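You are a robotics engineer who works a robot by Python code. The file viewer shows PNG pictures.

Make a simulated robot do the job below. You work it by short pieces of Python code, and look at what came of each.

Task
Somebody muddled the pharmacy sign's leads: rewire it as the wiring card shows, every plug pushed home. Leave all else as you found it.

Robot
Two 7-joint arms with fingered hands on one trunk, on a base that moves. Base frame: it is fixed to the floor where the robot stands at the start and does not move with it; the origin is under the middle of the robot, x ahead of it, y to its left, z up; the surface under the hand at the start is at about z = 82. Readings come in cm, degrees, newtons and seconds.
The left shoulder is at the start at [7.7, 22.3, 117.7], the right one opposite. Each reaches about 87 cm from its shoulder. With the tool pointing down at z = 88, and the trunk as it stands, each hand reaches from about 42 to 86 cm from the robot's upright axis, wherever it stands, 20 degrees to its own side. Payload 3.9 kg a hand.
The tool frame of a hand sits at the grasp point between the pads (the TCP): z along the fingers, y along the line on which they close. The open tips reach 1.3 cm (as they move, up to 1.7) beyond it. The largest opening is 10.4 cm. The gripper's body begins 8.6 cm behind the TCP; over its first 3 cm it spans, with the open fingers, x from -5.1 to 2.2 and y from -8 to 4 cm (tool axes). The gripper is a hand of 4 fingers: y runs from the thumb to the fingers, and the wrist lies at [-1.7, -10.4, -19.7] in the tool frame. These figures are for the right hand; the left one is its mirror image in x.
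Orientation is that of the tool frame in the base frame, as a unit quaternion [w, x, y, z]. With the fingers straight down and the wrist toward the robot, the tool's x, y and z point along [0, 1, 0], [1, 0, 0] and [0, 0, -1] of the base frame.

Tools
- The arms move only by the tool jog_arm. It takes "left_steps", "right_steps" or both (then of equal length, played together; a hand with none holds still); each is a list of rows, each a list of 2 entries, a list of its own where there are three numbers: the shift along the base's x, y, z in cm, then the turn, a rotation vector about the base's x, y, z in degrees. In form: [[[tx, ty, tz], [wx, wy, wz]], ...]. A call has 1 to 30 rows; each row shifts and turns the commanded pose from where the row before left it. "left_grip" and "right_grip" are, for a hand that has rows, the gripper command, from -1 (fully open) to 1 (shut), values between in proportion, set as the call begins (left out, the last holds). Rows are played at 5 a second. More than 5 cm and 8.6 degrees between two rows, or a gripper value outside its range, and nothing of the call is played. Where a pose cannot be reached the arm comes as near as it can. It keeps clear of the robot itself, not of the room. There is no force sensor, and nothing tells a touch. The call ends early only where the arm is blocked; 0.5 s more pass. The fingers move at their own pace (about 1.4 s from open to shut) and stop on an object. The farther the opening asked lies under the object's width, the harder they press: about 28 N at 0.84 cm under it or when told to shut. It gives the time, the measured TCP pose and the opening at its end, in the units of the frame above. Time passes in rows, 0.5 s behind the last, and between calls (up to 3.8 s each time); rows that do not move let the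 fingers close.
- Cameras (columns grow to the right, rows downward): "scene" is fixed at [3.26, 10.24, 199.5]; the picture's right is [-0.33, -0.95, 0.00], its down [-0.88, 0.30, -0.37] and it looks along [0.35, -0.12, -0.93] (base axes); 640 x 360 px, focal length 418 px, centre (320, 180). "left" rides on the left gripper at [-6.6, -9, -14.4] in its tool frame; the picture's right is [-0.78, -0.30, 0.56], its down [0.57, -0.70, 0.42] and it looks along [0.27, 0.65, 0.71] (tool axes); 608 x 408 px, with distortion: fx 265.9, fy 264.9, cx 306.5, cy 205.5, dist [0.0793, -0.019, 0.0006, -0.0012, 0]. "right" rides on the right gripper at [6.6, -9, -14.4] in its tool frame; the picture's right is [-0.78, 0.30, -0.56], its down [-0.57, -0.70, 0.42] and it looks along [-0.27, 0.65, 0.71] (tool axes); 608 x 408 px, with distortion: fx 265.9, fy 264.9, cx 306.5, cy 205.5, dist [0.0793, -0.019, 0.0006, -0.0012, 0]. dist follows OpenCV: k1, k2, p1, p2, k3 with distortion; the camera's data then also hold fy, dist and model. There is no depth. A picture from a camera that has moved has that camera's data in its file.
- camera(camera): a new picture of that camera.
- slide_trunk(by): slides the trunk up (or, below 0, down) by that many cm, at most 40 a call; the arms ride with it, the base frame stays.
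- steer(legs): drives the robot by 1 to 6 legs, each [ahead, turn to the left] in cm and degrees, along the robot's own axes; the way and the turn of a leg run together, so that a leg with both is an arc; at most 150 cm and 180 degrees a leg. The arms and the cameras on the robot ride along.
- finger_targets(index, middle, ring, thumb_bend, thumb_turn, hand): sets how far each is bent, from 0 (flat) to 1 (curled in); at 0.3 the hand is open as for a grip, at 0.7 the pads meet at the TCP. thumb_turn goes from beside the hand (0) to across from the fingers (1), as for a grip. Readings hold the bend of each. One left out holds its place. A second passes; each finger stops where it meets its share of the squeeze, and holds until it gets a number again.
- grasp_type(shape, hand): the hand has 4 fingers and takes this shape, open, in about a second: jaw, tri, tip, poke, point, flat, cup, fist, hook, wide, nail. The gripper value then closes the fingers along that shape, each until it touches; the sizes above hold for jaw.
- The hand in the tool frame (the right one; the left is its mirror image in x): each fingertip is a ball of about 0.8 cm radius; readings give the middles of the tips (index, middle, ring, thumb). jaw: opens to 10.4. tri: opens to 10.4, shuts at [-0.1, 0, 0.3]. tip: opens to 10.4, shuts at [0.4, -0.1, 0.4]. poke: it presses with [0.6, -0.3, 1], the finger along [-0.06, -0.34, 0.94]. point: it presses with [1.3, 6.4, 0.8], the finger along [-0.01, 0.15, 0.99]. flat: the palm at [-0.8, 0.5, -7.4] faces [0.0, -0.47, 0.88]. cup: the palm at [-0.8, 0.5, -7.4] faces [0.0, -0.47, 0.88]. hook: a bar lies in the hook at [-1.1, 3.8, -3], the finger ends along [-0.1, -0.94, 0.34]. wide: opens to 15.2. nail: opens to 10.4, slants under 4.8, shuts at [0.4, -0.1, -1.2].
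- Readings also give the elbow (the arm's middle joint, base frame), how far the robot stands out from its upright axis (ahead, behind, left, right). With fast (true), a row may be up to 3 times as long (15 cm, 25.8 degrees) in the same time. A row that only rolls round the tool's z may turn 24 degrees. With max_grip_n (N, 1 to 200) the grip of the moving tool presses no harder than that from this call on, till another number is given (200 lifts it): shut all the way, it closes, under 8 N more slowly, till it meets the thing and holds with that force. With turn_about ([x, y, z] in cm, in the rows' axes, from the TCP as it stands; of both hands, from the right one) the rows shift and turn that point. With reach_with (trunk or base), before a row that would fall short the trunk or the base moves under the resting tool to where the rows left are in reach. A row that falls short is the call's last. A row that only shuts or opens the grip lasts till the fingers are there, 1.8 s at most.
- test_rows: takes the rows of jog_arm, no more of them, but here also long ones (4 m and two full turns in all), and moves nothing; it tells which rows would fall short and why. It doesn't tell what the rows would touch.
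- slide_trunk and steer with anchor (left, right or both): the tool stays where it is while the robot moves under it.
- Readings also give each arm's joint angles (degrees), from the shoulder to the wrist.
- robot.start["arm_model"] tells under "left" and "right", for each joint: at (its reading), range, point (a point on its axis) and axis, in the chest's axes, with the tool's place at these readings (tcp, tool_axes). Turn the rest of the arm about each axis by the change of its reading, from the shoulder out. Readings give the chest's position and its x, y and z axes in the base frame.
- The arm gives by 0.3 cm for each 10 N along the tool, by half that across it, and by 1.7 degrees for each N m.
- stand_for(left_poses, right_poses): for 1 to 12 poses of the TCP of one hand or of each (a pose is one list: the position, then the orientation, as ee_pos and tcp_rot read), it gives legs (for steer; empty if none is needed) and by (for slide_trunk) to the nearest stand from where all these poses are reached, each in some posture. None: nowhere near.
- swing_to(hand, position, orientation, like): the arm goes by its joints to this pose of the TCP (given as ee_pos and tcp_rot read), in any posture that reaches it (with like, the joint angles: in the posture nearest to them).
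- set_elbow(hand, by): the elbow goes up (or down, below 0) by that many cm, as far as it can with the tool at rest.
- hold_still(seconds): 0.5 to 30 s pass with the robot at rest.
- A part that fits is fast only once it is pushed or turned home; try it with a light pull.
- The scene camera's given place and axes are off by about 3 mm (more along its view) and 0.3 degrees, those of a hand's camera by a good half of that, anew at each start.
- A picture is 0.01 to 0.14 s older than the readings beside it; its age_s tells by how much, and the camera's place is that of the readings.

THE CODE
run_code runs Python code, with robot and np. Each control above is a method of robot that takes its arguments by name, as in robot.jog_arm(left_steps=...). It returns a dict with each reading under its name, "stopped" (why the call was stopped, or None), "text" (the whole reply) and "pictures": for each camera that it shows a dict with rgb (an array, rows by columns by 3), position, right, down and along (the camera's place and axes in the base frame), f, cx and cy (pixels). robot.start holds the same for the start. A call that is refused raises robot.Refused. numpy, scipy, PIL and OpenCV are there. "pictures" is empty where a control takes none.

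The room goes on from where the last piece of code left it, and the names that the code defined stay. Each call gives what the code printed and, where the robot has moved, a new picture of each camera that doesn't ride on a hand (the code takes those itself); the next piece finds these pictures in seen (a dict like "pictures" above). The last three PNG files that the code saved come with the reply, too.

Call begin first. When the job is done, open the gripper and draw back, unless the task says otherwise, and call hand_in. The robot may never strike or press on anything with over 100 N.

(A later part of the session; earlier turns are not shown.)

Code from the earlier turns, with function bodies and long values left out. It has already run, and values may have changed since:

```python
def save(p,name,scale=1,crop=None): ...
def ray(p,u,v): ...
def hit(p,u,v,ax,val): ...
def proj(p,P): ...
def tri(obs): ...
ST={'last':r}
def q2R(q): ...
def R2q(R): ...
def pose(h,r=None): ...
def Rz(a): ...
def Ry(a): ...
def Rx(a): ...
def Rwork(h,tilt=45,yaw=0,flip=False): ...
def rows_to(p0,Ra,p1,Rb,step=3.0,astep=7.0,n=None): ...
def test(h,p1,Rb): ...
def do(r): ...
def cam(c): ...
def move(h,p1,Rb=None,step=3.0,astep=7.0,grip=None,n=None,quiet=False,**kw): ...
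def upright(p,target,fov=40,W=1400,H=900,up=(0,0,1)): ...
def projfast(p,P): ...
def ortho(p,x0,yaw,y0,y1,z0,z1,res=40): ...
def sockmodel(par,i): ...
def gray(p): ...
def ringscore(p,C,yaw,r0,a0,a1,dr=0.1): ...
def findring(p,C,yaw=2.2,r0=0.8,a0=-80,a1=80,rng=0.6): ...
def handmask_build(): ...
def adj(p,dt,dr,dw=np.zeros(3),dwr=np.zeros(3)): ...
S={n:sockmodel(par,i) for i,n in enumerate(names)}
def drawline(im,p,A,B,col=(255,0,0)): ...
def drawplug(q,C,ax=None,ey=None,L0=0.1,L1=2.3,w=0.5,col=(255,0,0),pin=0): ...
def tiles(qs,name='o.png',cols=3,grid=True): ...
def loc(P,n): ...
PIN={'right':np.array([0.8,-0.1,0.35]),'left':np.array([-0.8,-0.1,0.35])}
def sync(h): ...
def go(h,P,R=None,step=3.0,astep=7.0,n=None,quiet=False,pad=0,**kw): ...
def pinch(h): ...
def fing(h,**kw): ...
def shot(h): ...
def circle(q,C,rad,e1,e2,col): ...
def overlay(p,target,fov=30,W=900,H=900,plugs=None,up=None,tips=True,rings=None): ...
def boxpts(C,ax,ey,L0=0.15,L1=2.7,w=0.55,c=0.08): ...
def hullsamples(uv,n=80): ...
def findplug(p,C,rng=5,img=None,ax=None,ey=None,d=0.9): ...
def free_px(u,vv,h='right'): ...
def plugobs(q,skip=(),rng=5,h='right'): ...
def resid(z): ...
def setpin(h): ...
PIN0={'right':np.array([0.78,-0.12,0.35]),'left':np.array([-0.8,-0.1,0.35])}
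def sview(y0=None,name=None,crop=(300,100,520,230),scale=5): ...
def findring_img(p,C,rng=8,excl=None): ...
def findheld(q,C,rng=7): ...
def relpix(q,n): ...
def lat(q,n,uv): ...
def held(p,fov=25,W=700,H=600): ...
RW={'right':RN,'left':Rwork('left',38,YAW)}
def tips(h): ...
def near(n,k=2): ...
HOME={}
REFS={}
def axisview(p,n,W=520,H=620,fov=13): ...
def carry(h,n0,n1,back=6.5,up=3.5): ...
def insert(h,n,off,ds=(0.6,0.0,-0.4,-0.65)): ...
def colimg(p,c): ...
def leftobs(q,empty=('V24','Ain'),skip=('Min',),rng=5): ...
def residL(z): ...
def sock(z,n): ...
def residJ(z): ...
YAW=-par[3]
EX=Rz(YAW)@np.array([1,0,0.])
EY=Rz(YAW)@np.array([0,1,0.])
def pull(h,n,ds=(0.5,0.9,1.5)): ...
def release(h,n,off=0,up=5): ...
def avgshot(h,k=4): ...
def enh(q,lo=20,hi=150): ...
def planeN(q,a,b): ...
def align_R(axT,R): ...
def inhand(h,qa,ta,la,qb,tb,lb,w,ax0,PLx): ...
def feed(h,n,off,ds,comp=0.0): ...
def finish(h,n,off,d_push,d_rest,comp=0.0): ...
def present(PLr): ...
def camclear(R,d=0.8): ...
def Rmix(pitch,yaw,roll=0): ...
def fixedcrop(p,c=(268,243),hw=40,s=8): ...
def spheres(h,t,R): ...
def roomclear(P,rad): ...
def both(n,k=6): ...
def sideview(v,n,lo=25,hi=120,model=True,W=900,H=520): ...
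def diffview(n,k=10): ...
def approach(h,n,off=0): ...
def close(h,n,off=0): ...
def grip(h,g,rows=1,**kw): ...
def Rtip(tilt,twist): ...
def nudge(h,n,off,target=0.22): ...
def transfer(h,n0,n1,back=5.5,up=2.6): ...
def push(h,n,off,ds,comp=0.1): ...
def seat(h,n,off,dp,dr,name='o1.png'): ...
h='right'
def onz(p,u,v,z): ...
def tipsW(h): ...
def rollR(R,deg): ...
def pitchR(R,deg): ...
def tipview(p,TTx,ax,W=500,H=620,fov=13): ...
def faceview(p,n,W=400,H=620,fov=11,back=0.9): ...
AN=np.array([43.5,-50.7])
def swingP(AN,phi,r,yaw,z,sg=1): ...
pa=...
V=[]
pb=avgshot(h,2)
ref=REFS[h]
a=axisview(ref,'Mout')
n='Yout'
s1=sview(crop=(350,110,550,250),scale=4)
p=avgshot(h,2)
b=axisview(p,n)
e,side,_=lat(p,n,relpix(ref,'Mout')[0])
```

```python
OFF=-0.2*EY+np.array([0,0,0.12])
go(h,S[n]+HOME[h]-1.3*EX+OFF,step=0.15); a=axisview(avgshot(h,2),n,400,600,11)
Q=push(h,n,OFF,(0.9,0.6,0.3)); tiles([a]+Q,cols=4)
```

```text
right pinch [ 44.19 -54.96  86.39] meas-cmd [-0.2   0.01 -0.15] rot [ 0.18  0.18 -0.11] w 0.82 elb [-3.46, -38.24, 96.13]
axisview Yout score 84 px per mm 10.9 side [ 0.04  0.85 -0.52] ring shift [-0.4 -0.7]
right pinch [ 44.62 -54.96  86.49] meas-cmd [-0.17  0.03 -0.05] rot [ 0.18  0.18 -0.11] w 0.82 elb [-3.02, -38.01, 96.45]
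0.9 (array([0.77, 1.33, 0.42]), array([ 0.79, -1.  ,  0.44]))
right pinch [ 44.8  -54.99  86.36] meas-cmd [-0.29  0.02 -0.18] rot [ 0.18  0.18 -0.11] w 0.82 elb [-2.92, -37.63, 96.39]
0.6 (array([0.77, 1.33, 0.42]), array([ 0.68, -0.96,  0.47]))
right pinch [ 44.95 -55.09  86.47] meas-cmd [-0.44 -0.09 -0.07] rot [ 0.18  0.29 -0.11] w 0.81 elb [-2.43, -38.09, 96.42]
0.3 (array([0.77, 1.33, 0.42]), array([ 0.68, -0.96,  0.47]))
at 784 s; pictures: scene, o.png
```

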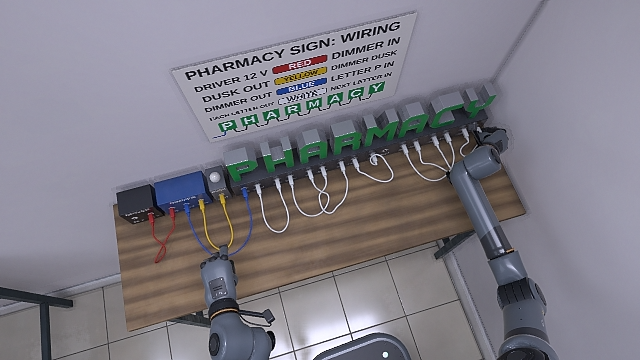

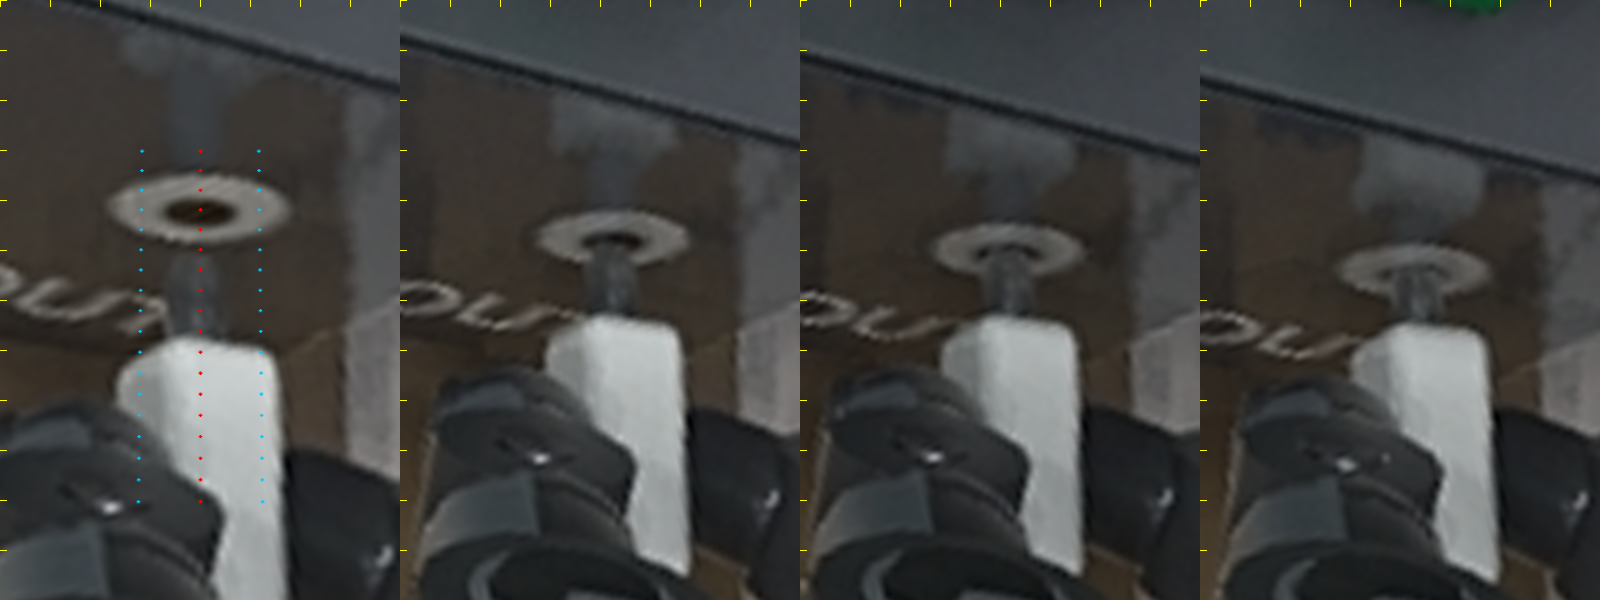

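```python
Q=push(h,n,OFF,(0,-0.3,-0.55,-0.75)); tiles(Q,cols=4)
```

```text
right pinch [ 45.13 -55.03  86.59] meas-cmd [-0.56 -0.04  0.05] rot [ 0.18  0.29 -0.11] w 0.81 elb [-2.25, -38.06, 96.41]
0 (array([0.77, 1.33, 0.42]), array([ 0.6 , -0.97,  0.4 ]))
right pinch [ 45.24 -55.15  86.46] meas-cmd [-0.76 -0.17 -0.09] rot [ 0.11  0.4  -0.25] w 0.81 elb [-2.11, -37.85, 96.59]
-0.3 (array([0.79, 1.19, 0.33]), array([ 0.6 , -0.97,  0.4 ]))
right pinch [ 45.44 -55.16  86.5 ] meas-cmd [-0.81 -0.19 -0.05] rot [ 0.08  0.4  -0.15] w 0.81 elb [-1.72, -37.65, 96.69]
-0.55 (array([0.79, 1.19, 0.33]), array([ 0.54, -0.93,  0.42]))
right pinch [ 46.28 -55.01  86.5 ] meas-cmd [-0.17 -0.03 -0.04] rot [ 0.04  0.3  -0.04] w 0.22 elb [-1.22, -37.98, 96.86]
-0.75 (array([0.8 , 0.94, 0.26]), array([ 0.54, -0.88,  0.33]))
slip?
at 788 s; pictures: scene, o.png
```

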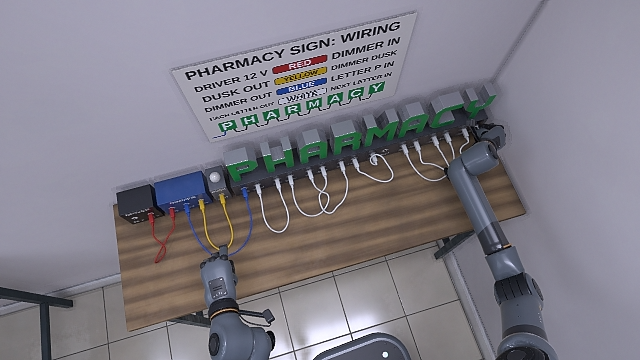

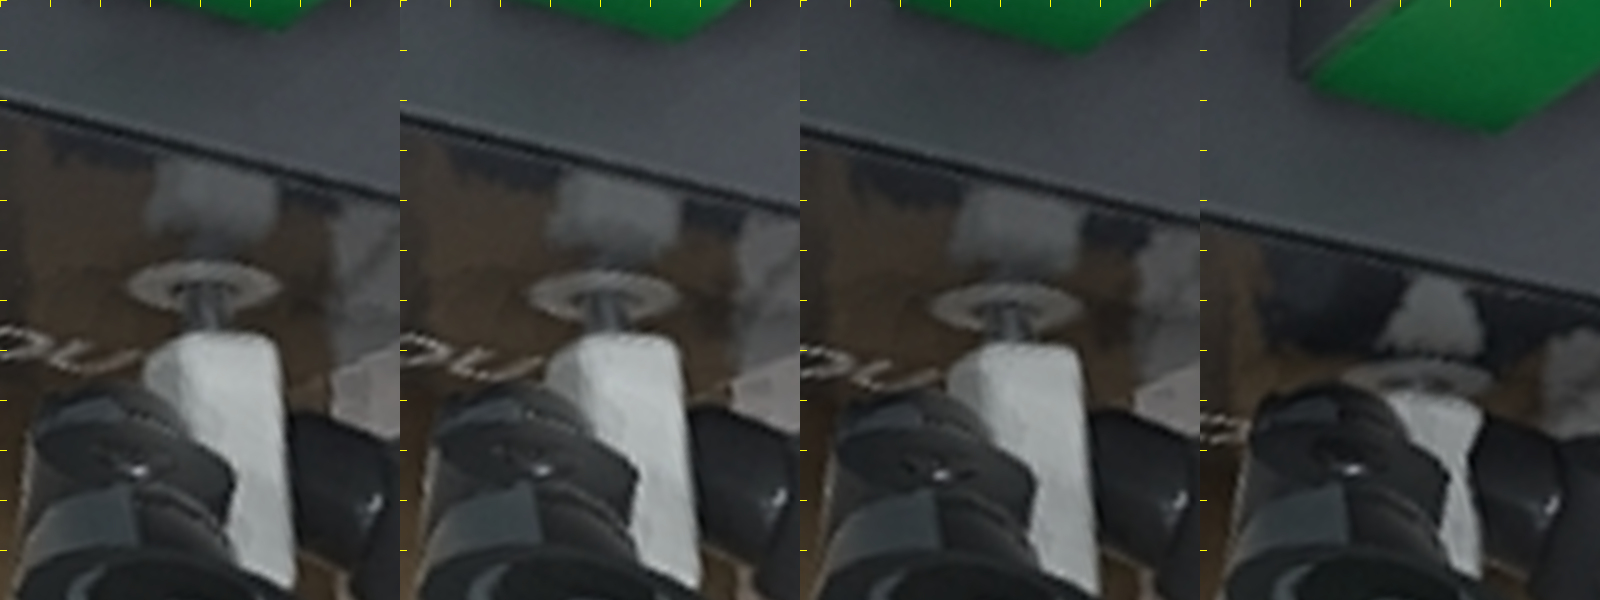

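```python
fing(h,index=0.62,thumb_bend=0.63)
P=pinch(h); go(h,P+[0,0,2.5]-0.8*EX,step=0.6,quiet=True)
PIN[h]=PIN0[h].copy(); go(h,S[n]+[0,0,4]-6.5*EX,RW[h],step=2,quiet=True)
fing(h,index=0.62,thumb_bend=0.63,thumb_turn=0.935,middle=1,ring=1)
p=avgshot(h,2); save(upright(p,S[n]-EX,45,1000,700,up=EX),'o.png')
go(h,[30,-38,95],step=3,quiet=True)
p=avgshot(h,2); save(p,'o1.png',2)
```

```text
right idx [0.8  1.85 0.3 ] thb [ 0.59 -1.46  0.36] gap 1.72 bend [0.62, 1.0, 1.0, 0.65, 0.98] w 1.79
right idx [0.82 1.84 0.36] thb [ 0.8  -1.93  0.28] gap 2.17 bend [0.61, 1.0, 1.0, 0.62, 0.96] w 2.29
at 794 s; pictures: scene, o.png, o1.png
```

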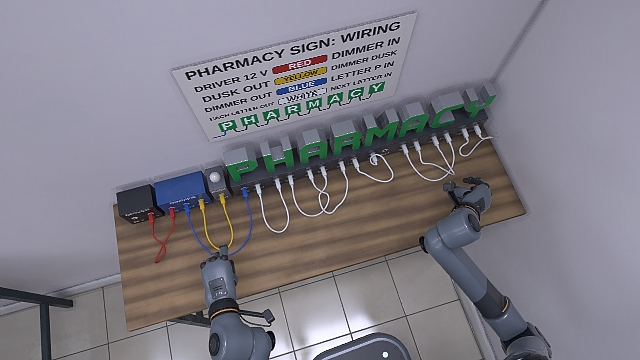

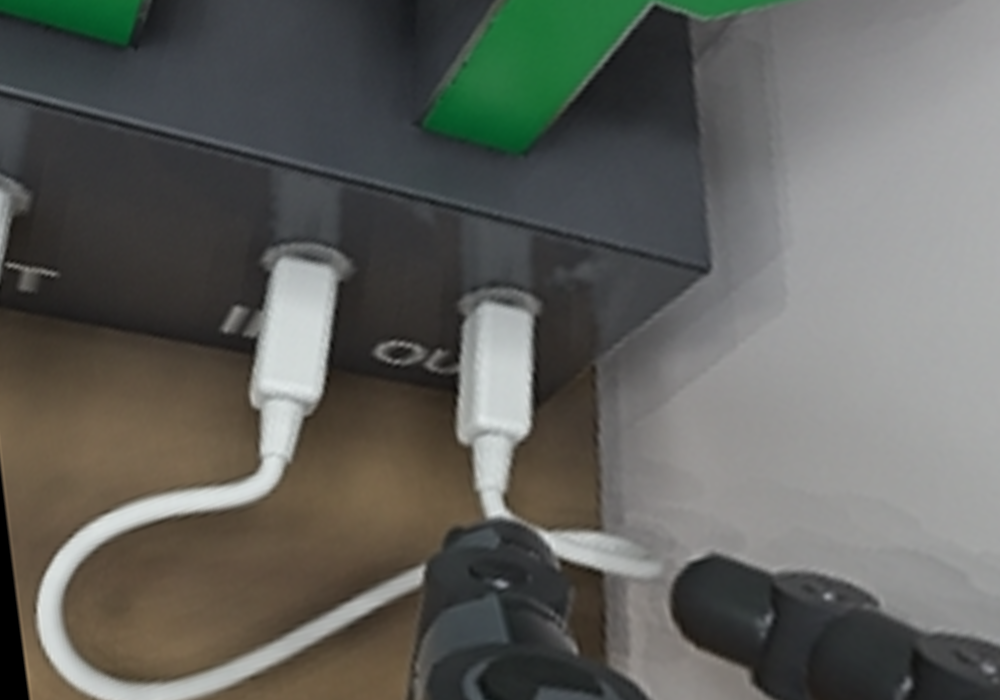

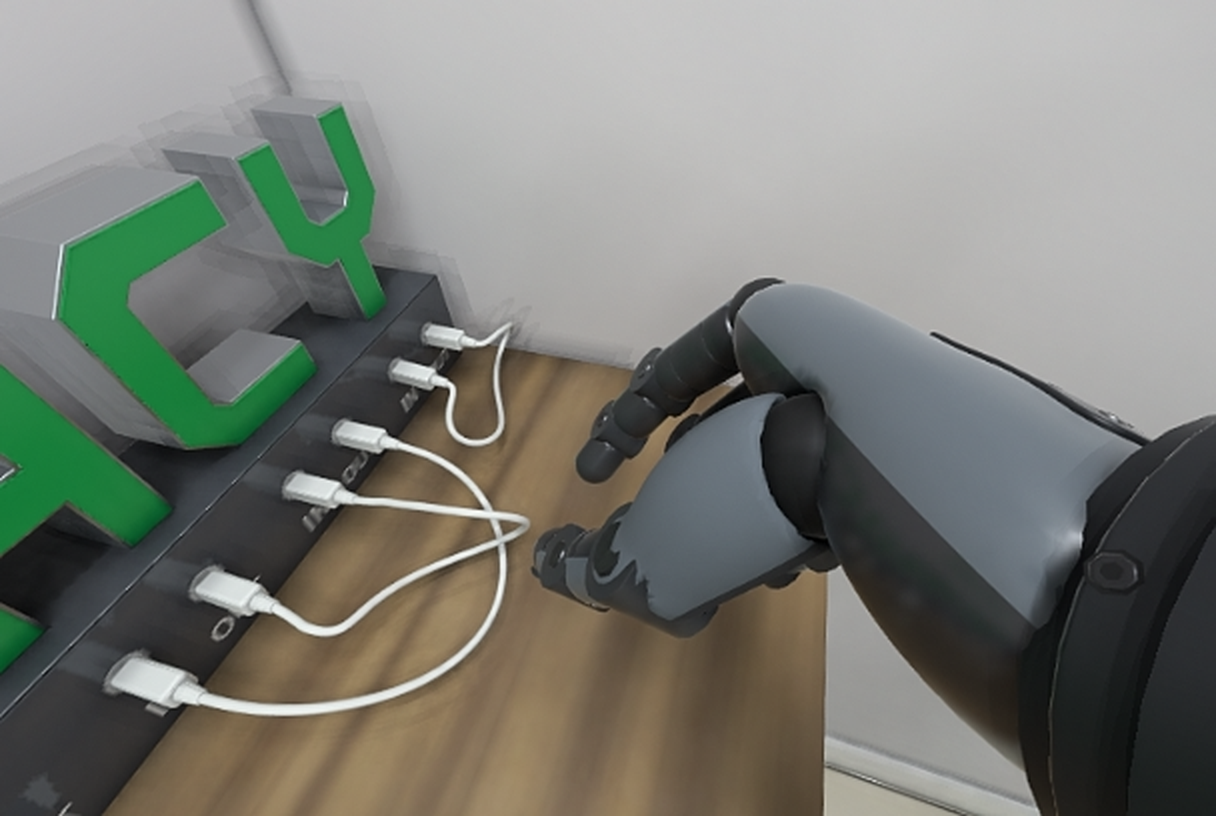

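```python
n='Cout'; off=0.15*EX+np.array([0,0,-0.15])
approach(h,n,off)
p=close(h,n,off); a=held(p,24,500,500)
nudge(h,n,off); b=held(shot(h),24,500,500)
tiles([a,b],'o1.png',cols=2)
```

```text
right pinch [ 40.35 -44.77  92.6 ] meas-cmd [-0.17  0.   -0.02] rot [0.14 0.29 0.  ] w 2.29 elb [-5.16, -37.04, 94.21]
right idx [0.82 1.84 0.36] thb [ 0.8  -1.93  0.28] gap 2.17 bend [0.61, 1.0, 1.0, 0.62, 0.96] w 2.29
right pinch [ 42.04 -44.82  89.47] meas-cmd [-0.13  0.04 -0.  ] rot [0.1  0.19 0.11] w 2.29 elb [-4.77, -36.1, 94.12]
right pinch [ 46.11 -45.02  89.42] meas-cmd [-0.06  0.03 -0.05] rot [0.14 0.29 0.  ] w 2.29 elb [-1.27, -35.62, 95.5]
right pinch [ 45.98 -45.06  86.5 ] meas-cmd [-0.19 -0.01  0.03] rot [0.14 0.18 0.  ] w 2.26 elb [-1.81, -35.16, 94.82]
(array([0.82, 1.84, 0.36]), array([ 0.8 , -1.93,  0.28])) [20.3, 29.7, -11.4, 82.0, -13.8, -75.8, 121.2]
right idx [0.72 1.28 0.41] thb [ 0.79 -1.21  0.32] gap 0.89 bend [0.66, 1.0, 1.0, 0.67, 0.97] w 1.09
right idx [0.72 1.15 0.37] thb [ 0.83 -1.08  0.29] gap 0.63 bend [0.67, 1.0, 1.0, 0.68, 0.97] w 0.82
right pinch [ 45.95 -45.02  86.47] meas-cmd [-0.21  0.04 -0.  ] rot [0.14 0.18 0.  ] w 0.81 elb [-1.7, -35.26, 94.85]
home -1.3662532832745513 9.204823569395304e-16 -0.13731809230449699 (array([0.8 , 1.28, 0.42]), array([ 0.81, -1.11,  0.2 ]))
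nudge (array([0.8 , 1.28, 0.42]), array([ 0.81, -1.11,  0.2 ])) 0.81
nudge (array([0.8 , 1.28, 0.42]), array([ 0.81, -1.11,  0.2 ])) 0.81
nudge (array([0.8 , 1.28, 0.42]), array([ 0.81, -1.11,  0.2 ])) 0.81
nudge (array([0.87, 1.41, 0.45]), array([ 0.86, -0.88,  0.28])) 0.82
right pinch [ 45.82 -45.09  86.4 ] meas-cmd [-0.35 -0.03 -0.08] rot [ 0.08  0.4  -0.15] w 0.81 elb [-1.98, -35.08, 94.7]
home -1.2737841638135456 -2.7353909536479534e-15 -0.10948893590142461 (array([0.87, 1.41, 0.45]), array([ 0.86, -0.88,  0.28])) 0.81
at 807 s; pictures: scene, o.png, o1.png
```

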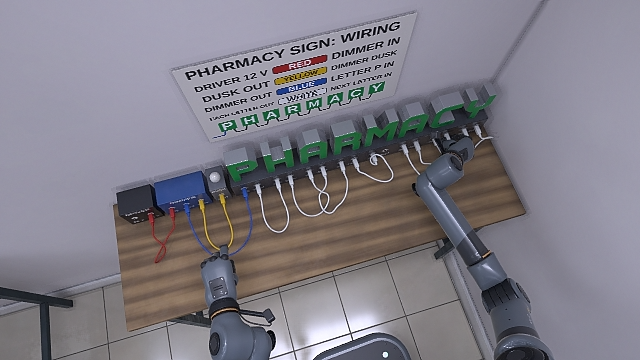

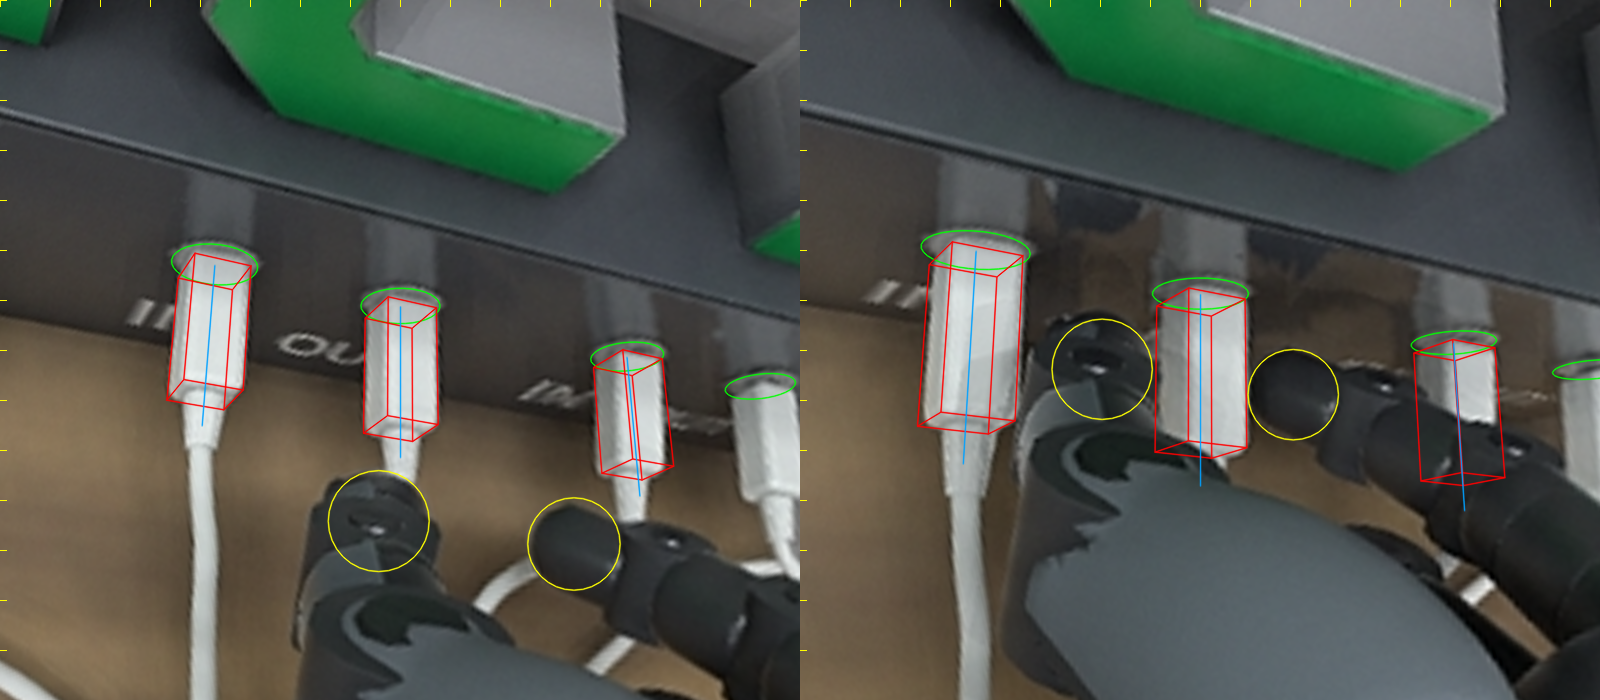

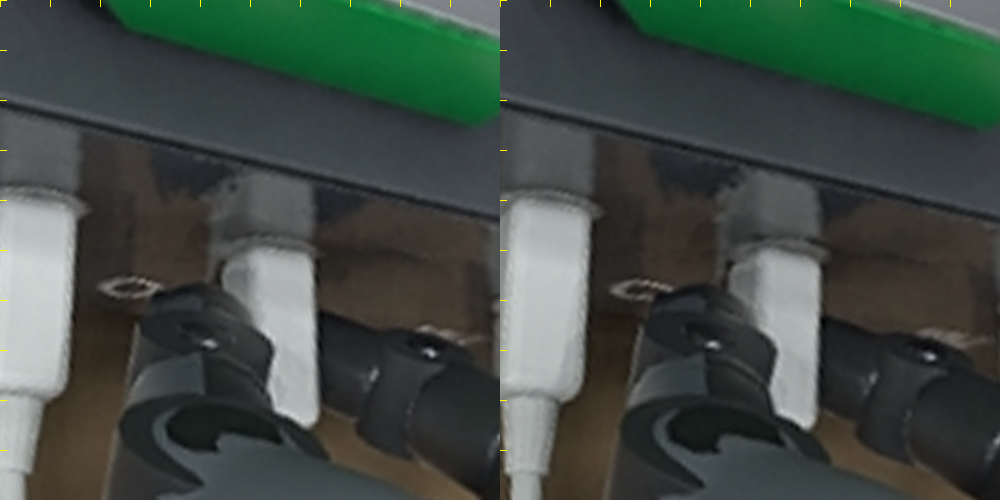

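```python
Q=pull(h,n,(0.5,0.95,1.5)); tiles(Q,cols=3); print(ST['last'][h+'_width'])
```

```text
right pinch [ 45.99 -45.03  86.39] meas-cmd [ 0.25  0.01 -0.12] rot [0.1  0.19 0.11] w 0.83 elb [-1.94, -35.17, 94.47]
0.5 (array([0.87, 1.41, 0.45]), array([ 0.86, -0.88,  0.28]))
right pinch [ 45.13 -44.92  86.54] meas-cmd [-0.16  0.09  0.03] rot [0.11 0.29 0.11] w 0.81 elb [-2.88, -35.64, 94.97]
0.95 (array([0.87, 1.41, 0.45]), array([ 0.74, -0.92,  0.29]))
right pinch [ 44.53 -44.88  86.48] meas-cmd [-0.21  0.1  -0.03] rot [0.14 0.18 0.  ] w 0.81 elb [-3.32, -35.64, 94.45]
1.5 (array([0.87, 1.41, 0.45]), array([ 0.74, -0.92,  0.29]))
0.81
at 811 s; pictures: scene, o.png
```

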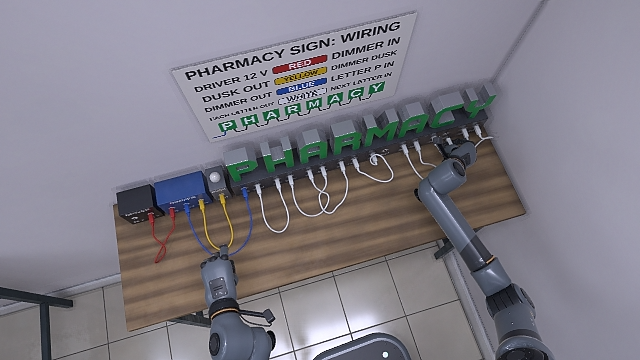

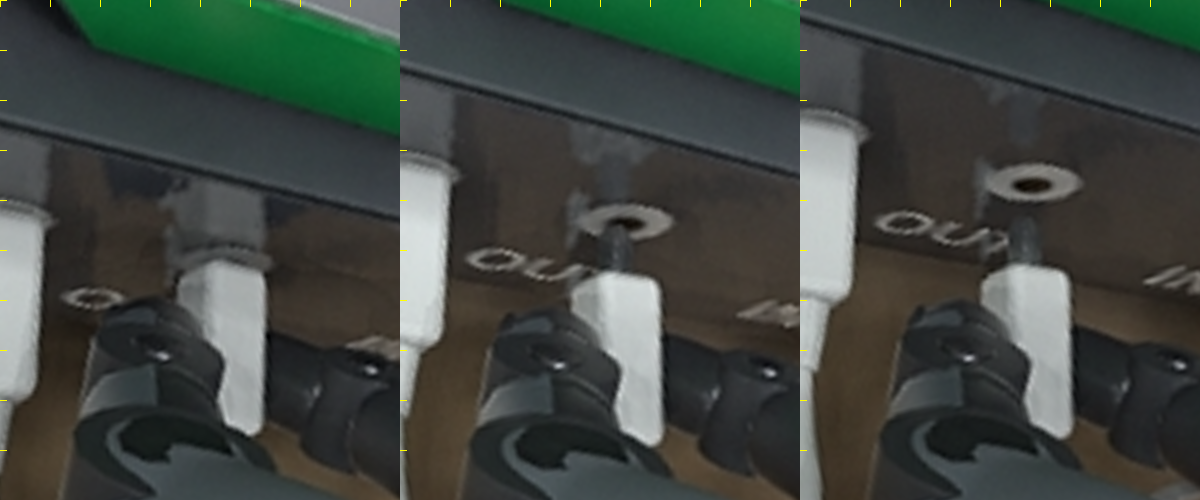

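```python
V=[]
for P,yw_ in [([41,-47.5,88.5],-5),([35,-48,88.5],-15),([30,-45,88.3],-20),([28.5,-38.5,88.3],-10)]:
    if not go(h,P,Rz(yw_)@RW[h],step=1.2,astep=4): break
    print(tips(h)); V.append(sview(crop=(350,110,550,230),scale=4))
pb=avgshot(h,2)
tiles(V,cols=2); save(pb,'o1.png',2)
```

```text
right pinch [ 40.75 -47.49  88.35] meas-cmd [-0.25  0.01 -0.15] rot [0.23 0.1  0.18] w 0.81 elb [-5.64, -36.24, 93.72]
(array([0.87, 1.41, 0.45]), array([ 0.74, -0.92,  0.29]))
right pinch [ 34.71 -48.01  88.5 ] meas-cmd [-0.29 -0.01 -0.  ] rot [0.1  0.42 0.1 ] w 0.81 elb [-8.58, -35.7, 92.66]
(array([0.78, 1.34, 0.4 ]), array([ 0.74, -0.92,  0.29]))
right pinch [ 29.76 -44.9   88.27] meas-cmd [-0.24  0.1  -0.03] rot [0.1  0.26 0.07] w 0.81 elb [-11.56, -34.23, 91.78]
(array([0.78, 1.34, 0.4 ]), array([ 0.74, -0.92,  0.29]))
right pinch [ 28.23 -38.34  88.26] meas-cmd [-0.27  0.16 -0.04] rot [-0.12  0.09  0.19] w 0.81 elb [-14.22, -33.5, 90.92]
(array([0.78, 1.34, 0.4 ]), array([ 0.74, -0.92,  0.29]))
at 817 s; pictures: scene, o.png, o1.png
```

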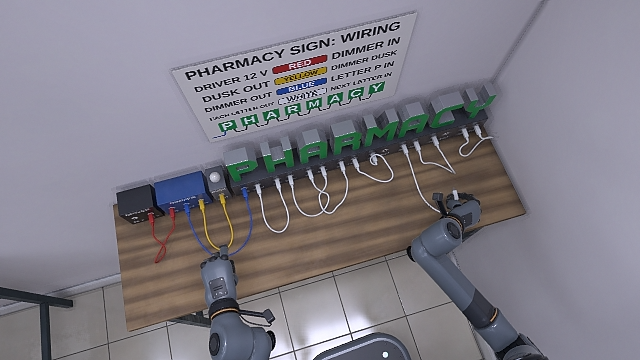

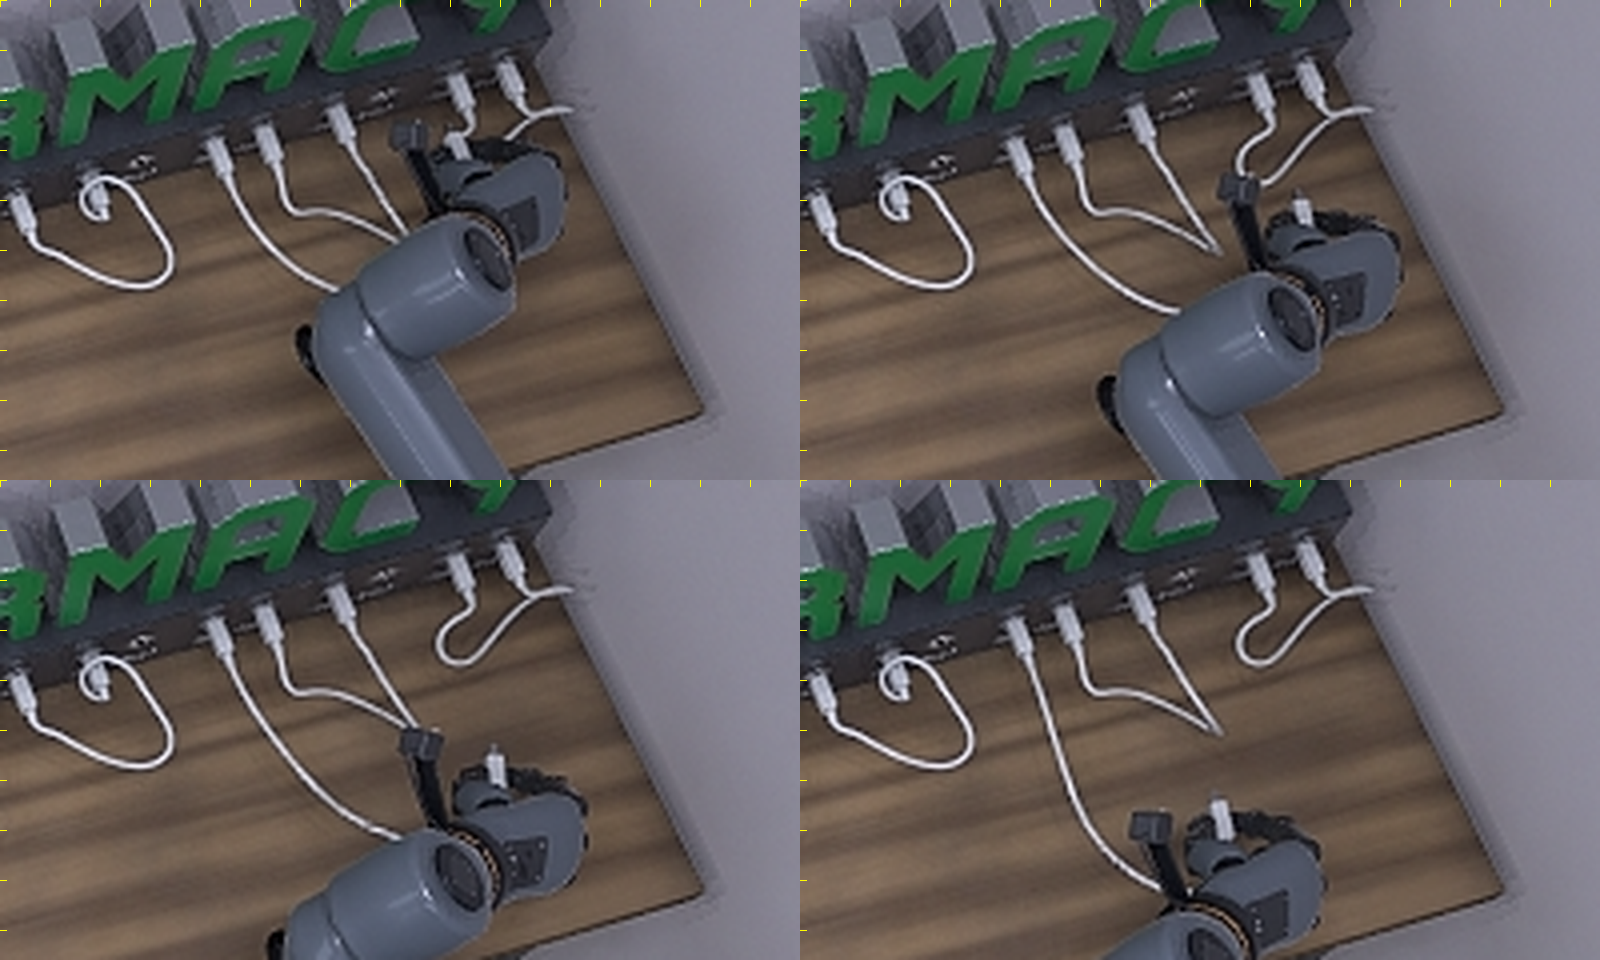

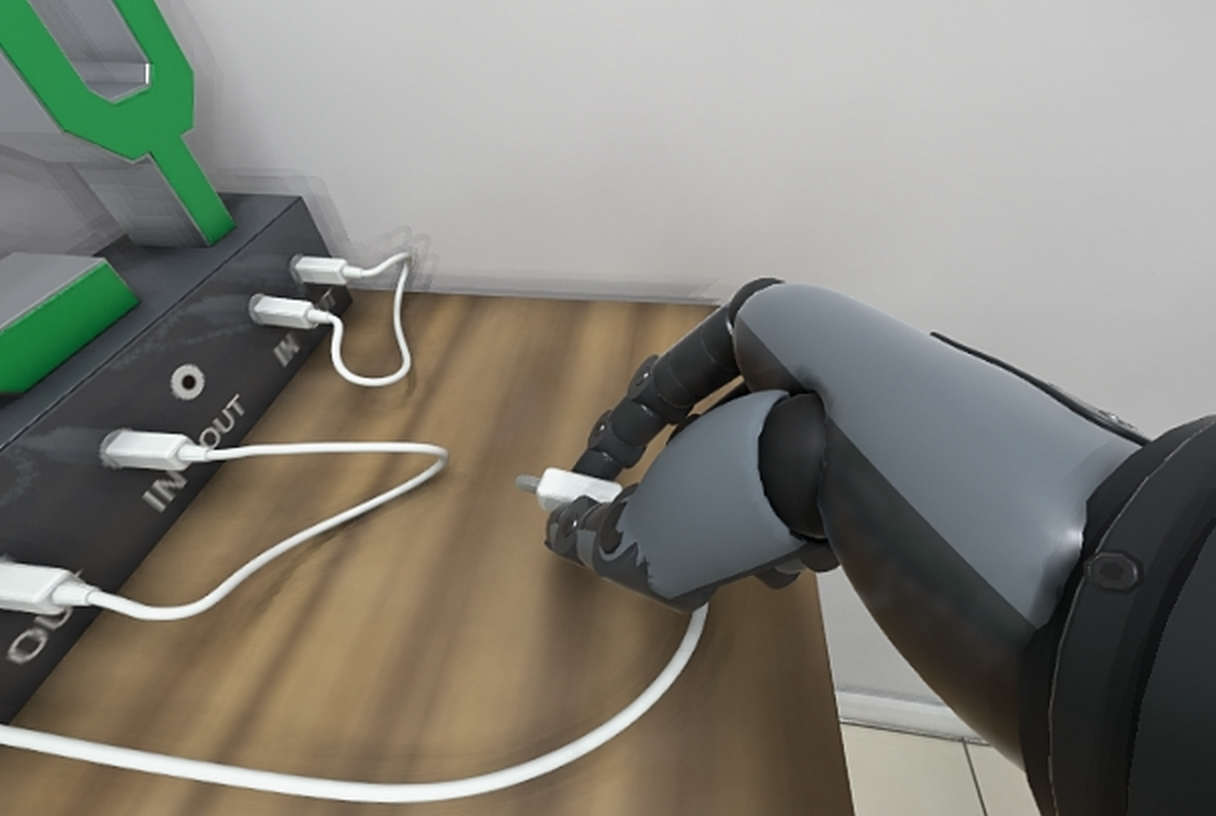

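```python
ref=REFS[h]; a=axisview(ref,'Cout'); n='Mout'
go(h,[36,-35,90],RW[h],step=1.5,astep=4,quiet=True)
go(h,[41,-30.5,90.3],step=1.5,quiet=True)
go(h,S[n]+HOME[h]-3*EX-1.8*EY+[0,0,2.6],step=1.2,quiet=True)
go(h,S[n]+HOME[h]-2.2*EX-1.3*EY+[0,0,0.6],step=0.8,quiet=True)
s1=sview(crop=(330,110,530,250),scale=4)
go(h,S[n]+HOME[h]-1.8*EX,step=0.5,quiet=True)
go(h,S[n]+HOME[h]-1.5*EX,step=0.5); p=avgshot(h,2); b=axisview(p,n)
e,side,_=lat(p,n,relpix(ref,'Cout')[0]); print(e,tips(h),ST['last'][h+'_width'])
tiles([a,b],cols=2); tiles([fixedcrop(x,hw=33) for x in (ref,p)],'o1.png',cols=2)
tiles([s1,sview(crop=(330,110,530,250),scale=4)],'o2.png',cols=2)
```

```text
axisview Cout score 85 px per mm 11.9 side [ 0.04  0.85 -0.53] ring shift [ 0.3  -0.45]
right pinch [ 45.41 -25.41  86.36] meas-cmd [-0.3   0.01 -0.16] rot [0.22 0.29 0.15] w 0.81 elb [0.33, -27.41, 93.5]
axisview Mout score 98 px per mm 11.9 side [ 0.04  0.85 -0.53] ring shift [-1.55 -0.1 ]
[ 0.11 -0.04] (array([0.82, 1.45, 0.43]), array([ 0.75, -0.97,  0.27])) 0.81
at 826 s; pictures: scene, o.png, o1.png, o2.png
```

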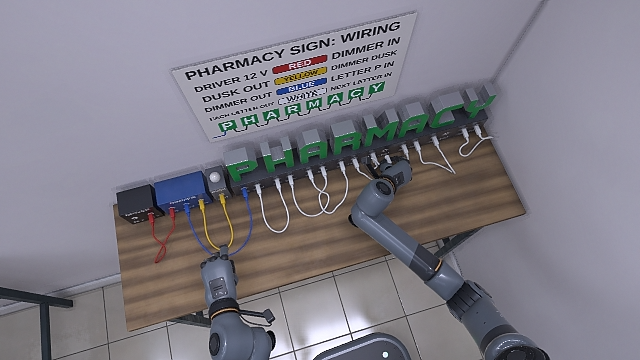

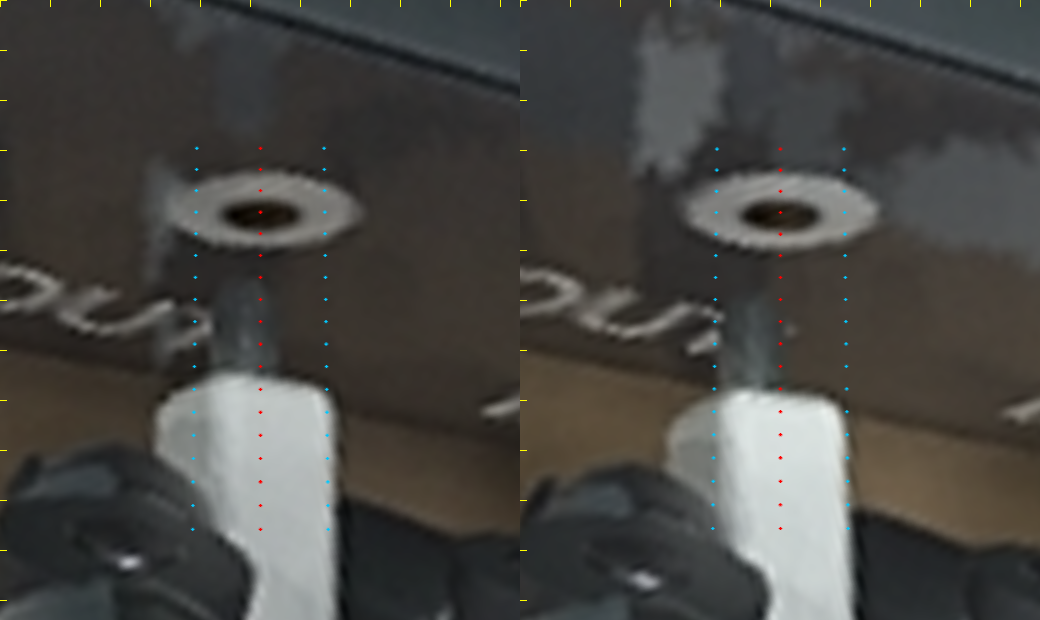

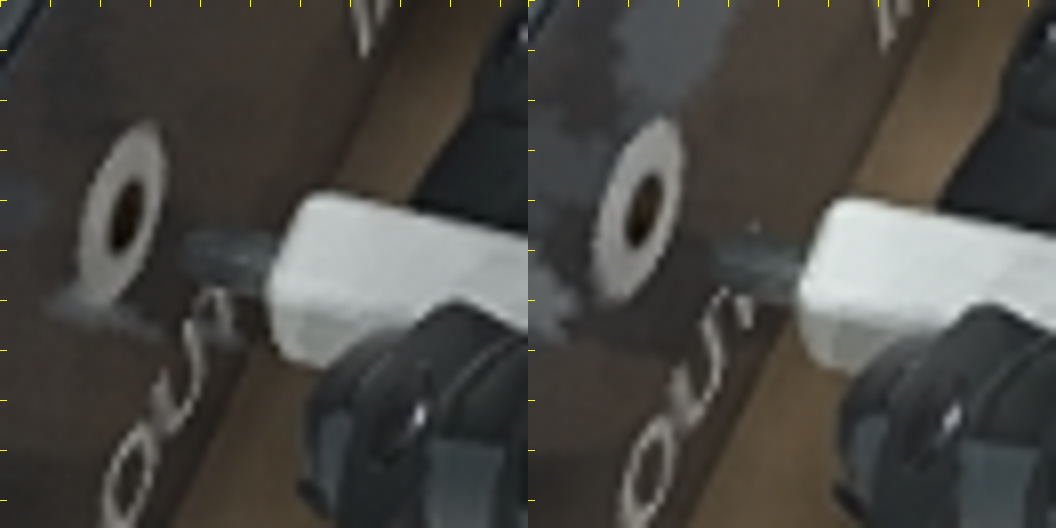

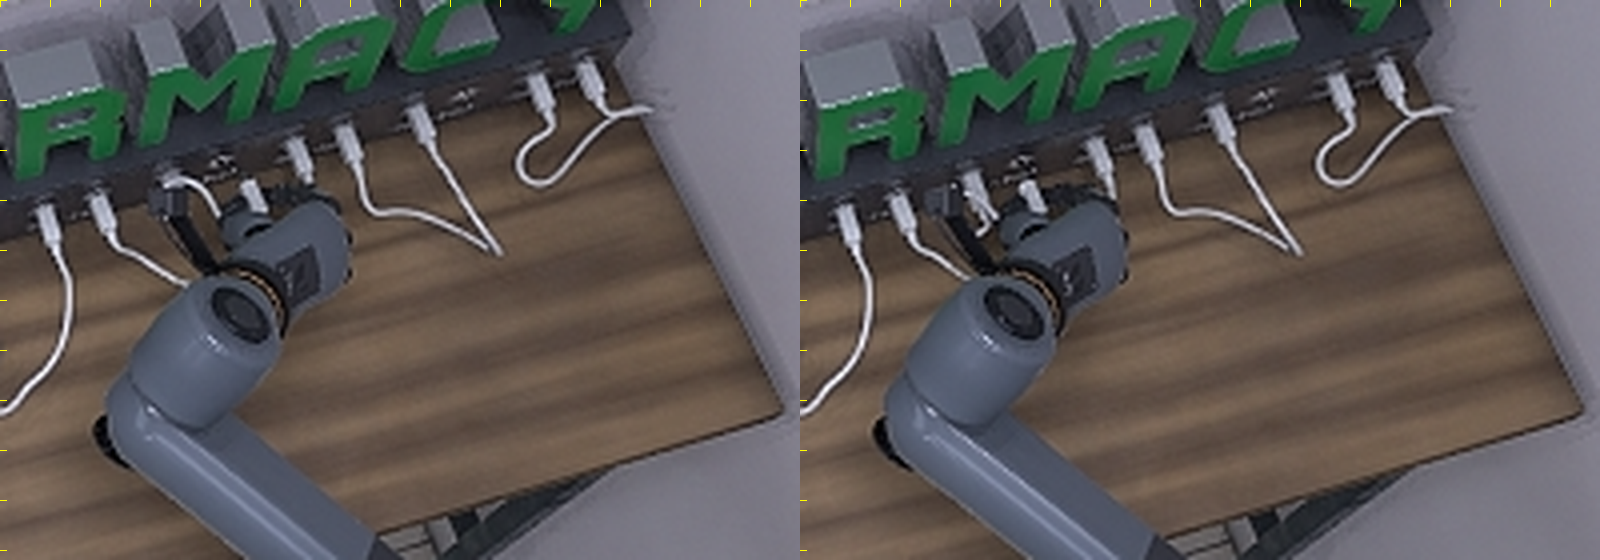

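```python
OFF=-0.04*EY+np.array([0,0,0.12])
go(h,S[n]+HOME[h]-1.2*EX+OFF,Rz(-3.5)@RW[h],step=0.15,astep=1.5); a=axisview(avgshot(h,2),n,400,600,11)
tiles([a],cols=1)
```

```text
right pinch [ 45.73 -25.29  86.53] meas-cmd [-0.28  0.18 -0.11] rot [0.12 0.36 0.09] w 0.81 elb [1.35, -26.39, 93.74]
axisview Mout score 92 px per mm 10.9 side [ 0.04  0.84 -0.54] ring shift [-1.1 -1.4]
at 828 s; pictures: scene, o.png
```

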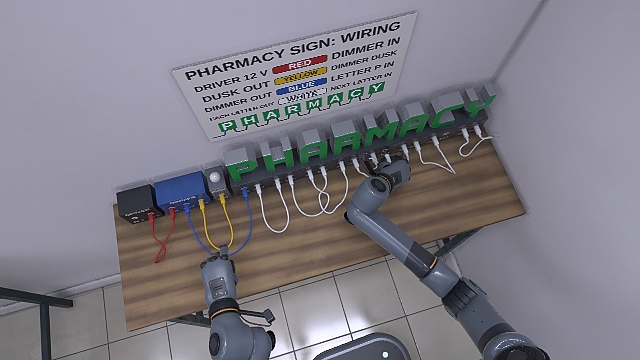

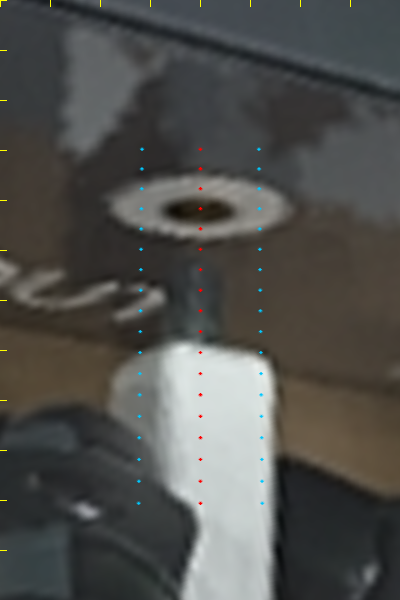

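```python
OFF=OFF-0.04*EY
Q=push(h,n,OFF,(0.8,0.5,0.2,-0.1),comp=0.12); tiles(Q,cols=4)
```

```text
right pinch [ 46.23 -25.47  86.6 ] meas-cmd [-0.18  0.06 -0.04] rot [0.12 0.36 0.09] w 0.81 elb [1.81, -26.47, 93.94]
0.8 (array([0.82, 1.45, 0.43]), array([ 0.75, -0.97,  0.27]))
right pinch [ 46.26 -25.51  86.49] meas-cmd [-0.45  0.04 -0.15] rot [-0.05  0.48 -0.1 ] w 0.79 elb [2.35, -25.92, 93.84]
0.5 (array([0.8 , 1.32, 0.36]), array([ 0.75, -0.97,  0.27]))
right pinch [ 46.73 -25.6   86.59] meas-cmd [-0.28 -0.07 -0.05] rot [-0.02  0.48 -0.2 ] w 0.78 elb [1.97, -25.88, 94.29]
0.2 (array([0.8 , 1.32, 0.36]), array([ 0.75, -0.97,  0.27]))
right pinch [ 46.69 -25.58  86.54] meas-cmd [-0.62 -0.07 -0.1 ] rot [ 0.01  0.37 -0.31] w 0.78 elb [2.57, -26.08, 94.29]
-0.1 (array([0.8 , 1.32, 0.36]), array([ 0.75, -0.97,  0.27]))
at 832 s; pictures: scene, o.png
```

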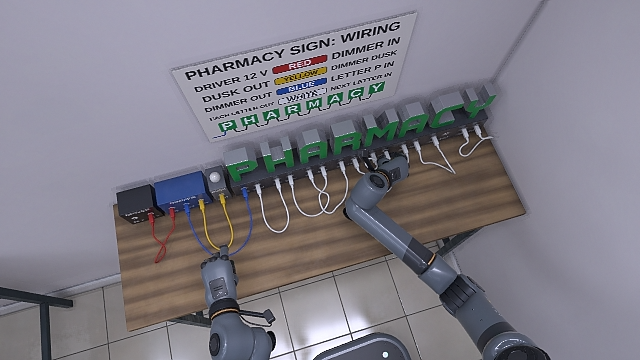

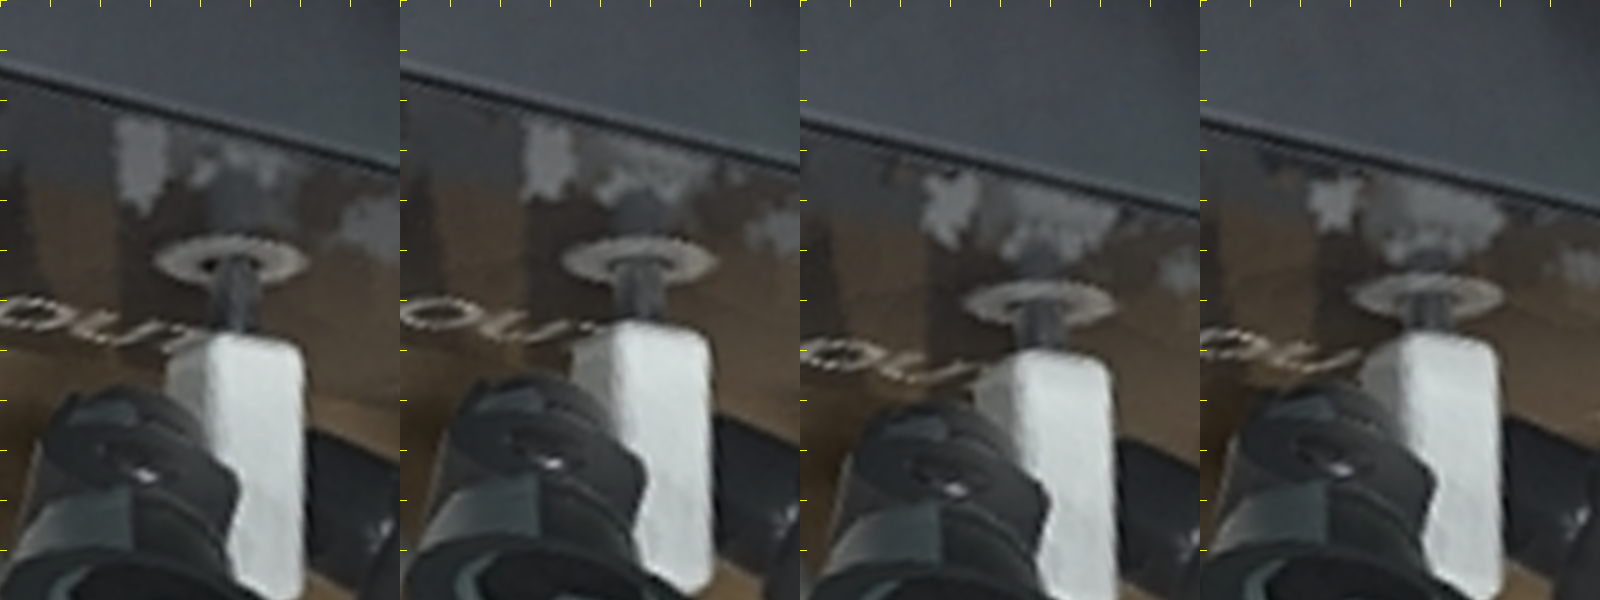

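```python
Q=push(h,n,OFF,(-0.35,-0.55,-0.75,-0.9),comp=0.16); tiles(Q,cols=4)
```

```text
right pinch [ 46.9  -25.54  86.59] meas-cmd [-0.67 -0.09 -0.05] rot [ 0.01  0.37 -0.31] w 0.78 elb [2.63, -25.97, 94.69]
-0.35 (array([0.75, 1.34, 0.37]), array([ 0.65, -0.9 ,  0.31]))
right pinch [ 46.97 -25.63  86.61] meas-cmd [-0.8  -0.19 -0.02] rot [-0.09  0.37 -0.35] w 0.78 elb [3.05, -25.67, 94.45]
-0.55 (array([0.75, 1.34, 0.37]), array([ 0.65, -0.9 ,  0.31]))
right pinch [ 47.27 -25.45  86.61] meas-cmd [-0.7   0.   -0.03] rot [-0.13  0.48 -0.24] w 0.78 elb [3.35, -25.76, 94.68]
-0.75 (array([0.75, 1.34, 0.37]), array([ 0.65, -0.9 ,  0.31]))
right pinch [ 47.3  -25.47  86.6 ] meas-cmd [-0.82 -0.01 -0.04] rot [ 0.02  0.48 -0.31] w 0.78 elb [3.11, -25.83, 94.55]
-0.9 (array([0.75, 1.34, 0.37]), array([ 0.65, -0.9 ,  0.31]))
at 834 s; pictures: scene, o.png
```

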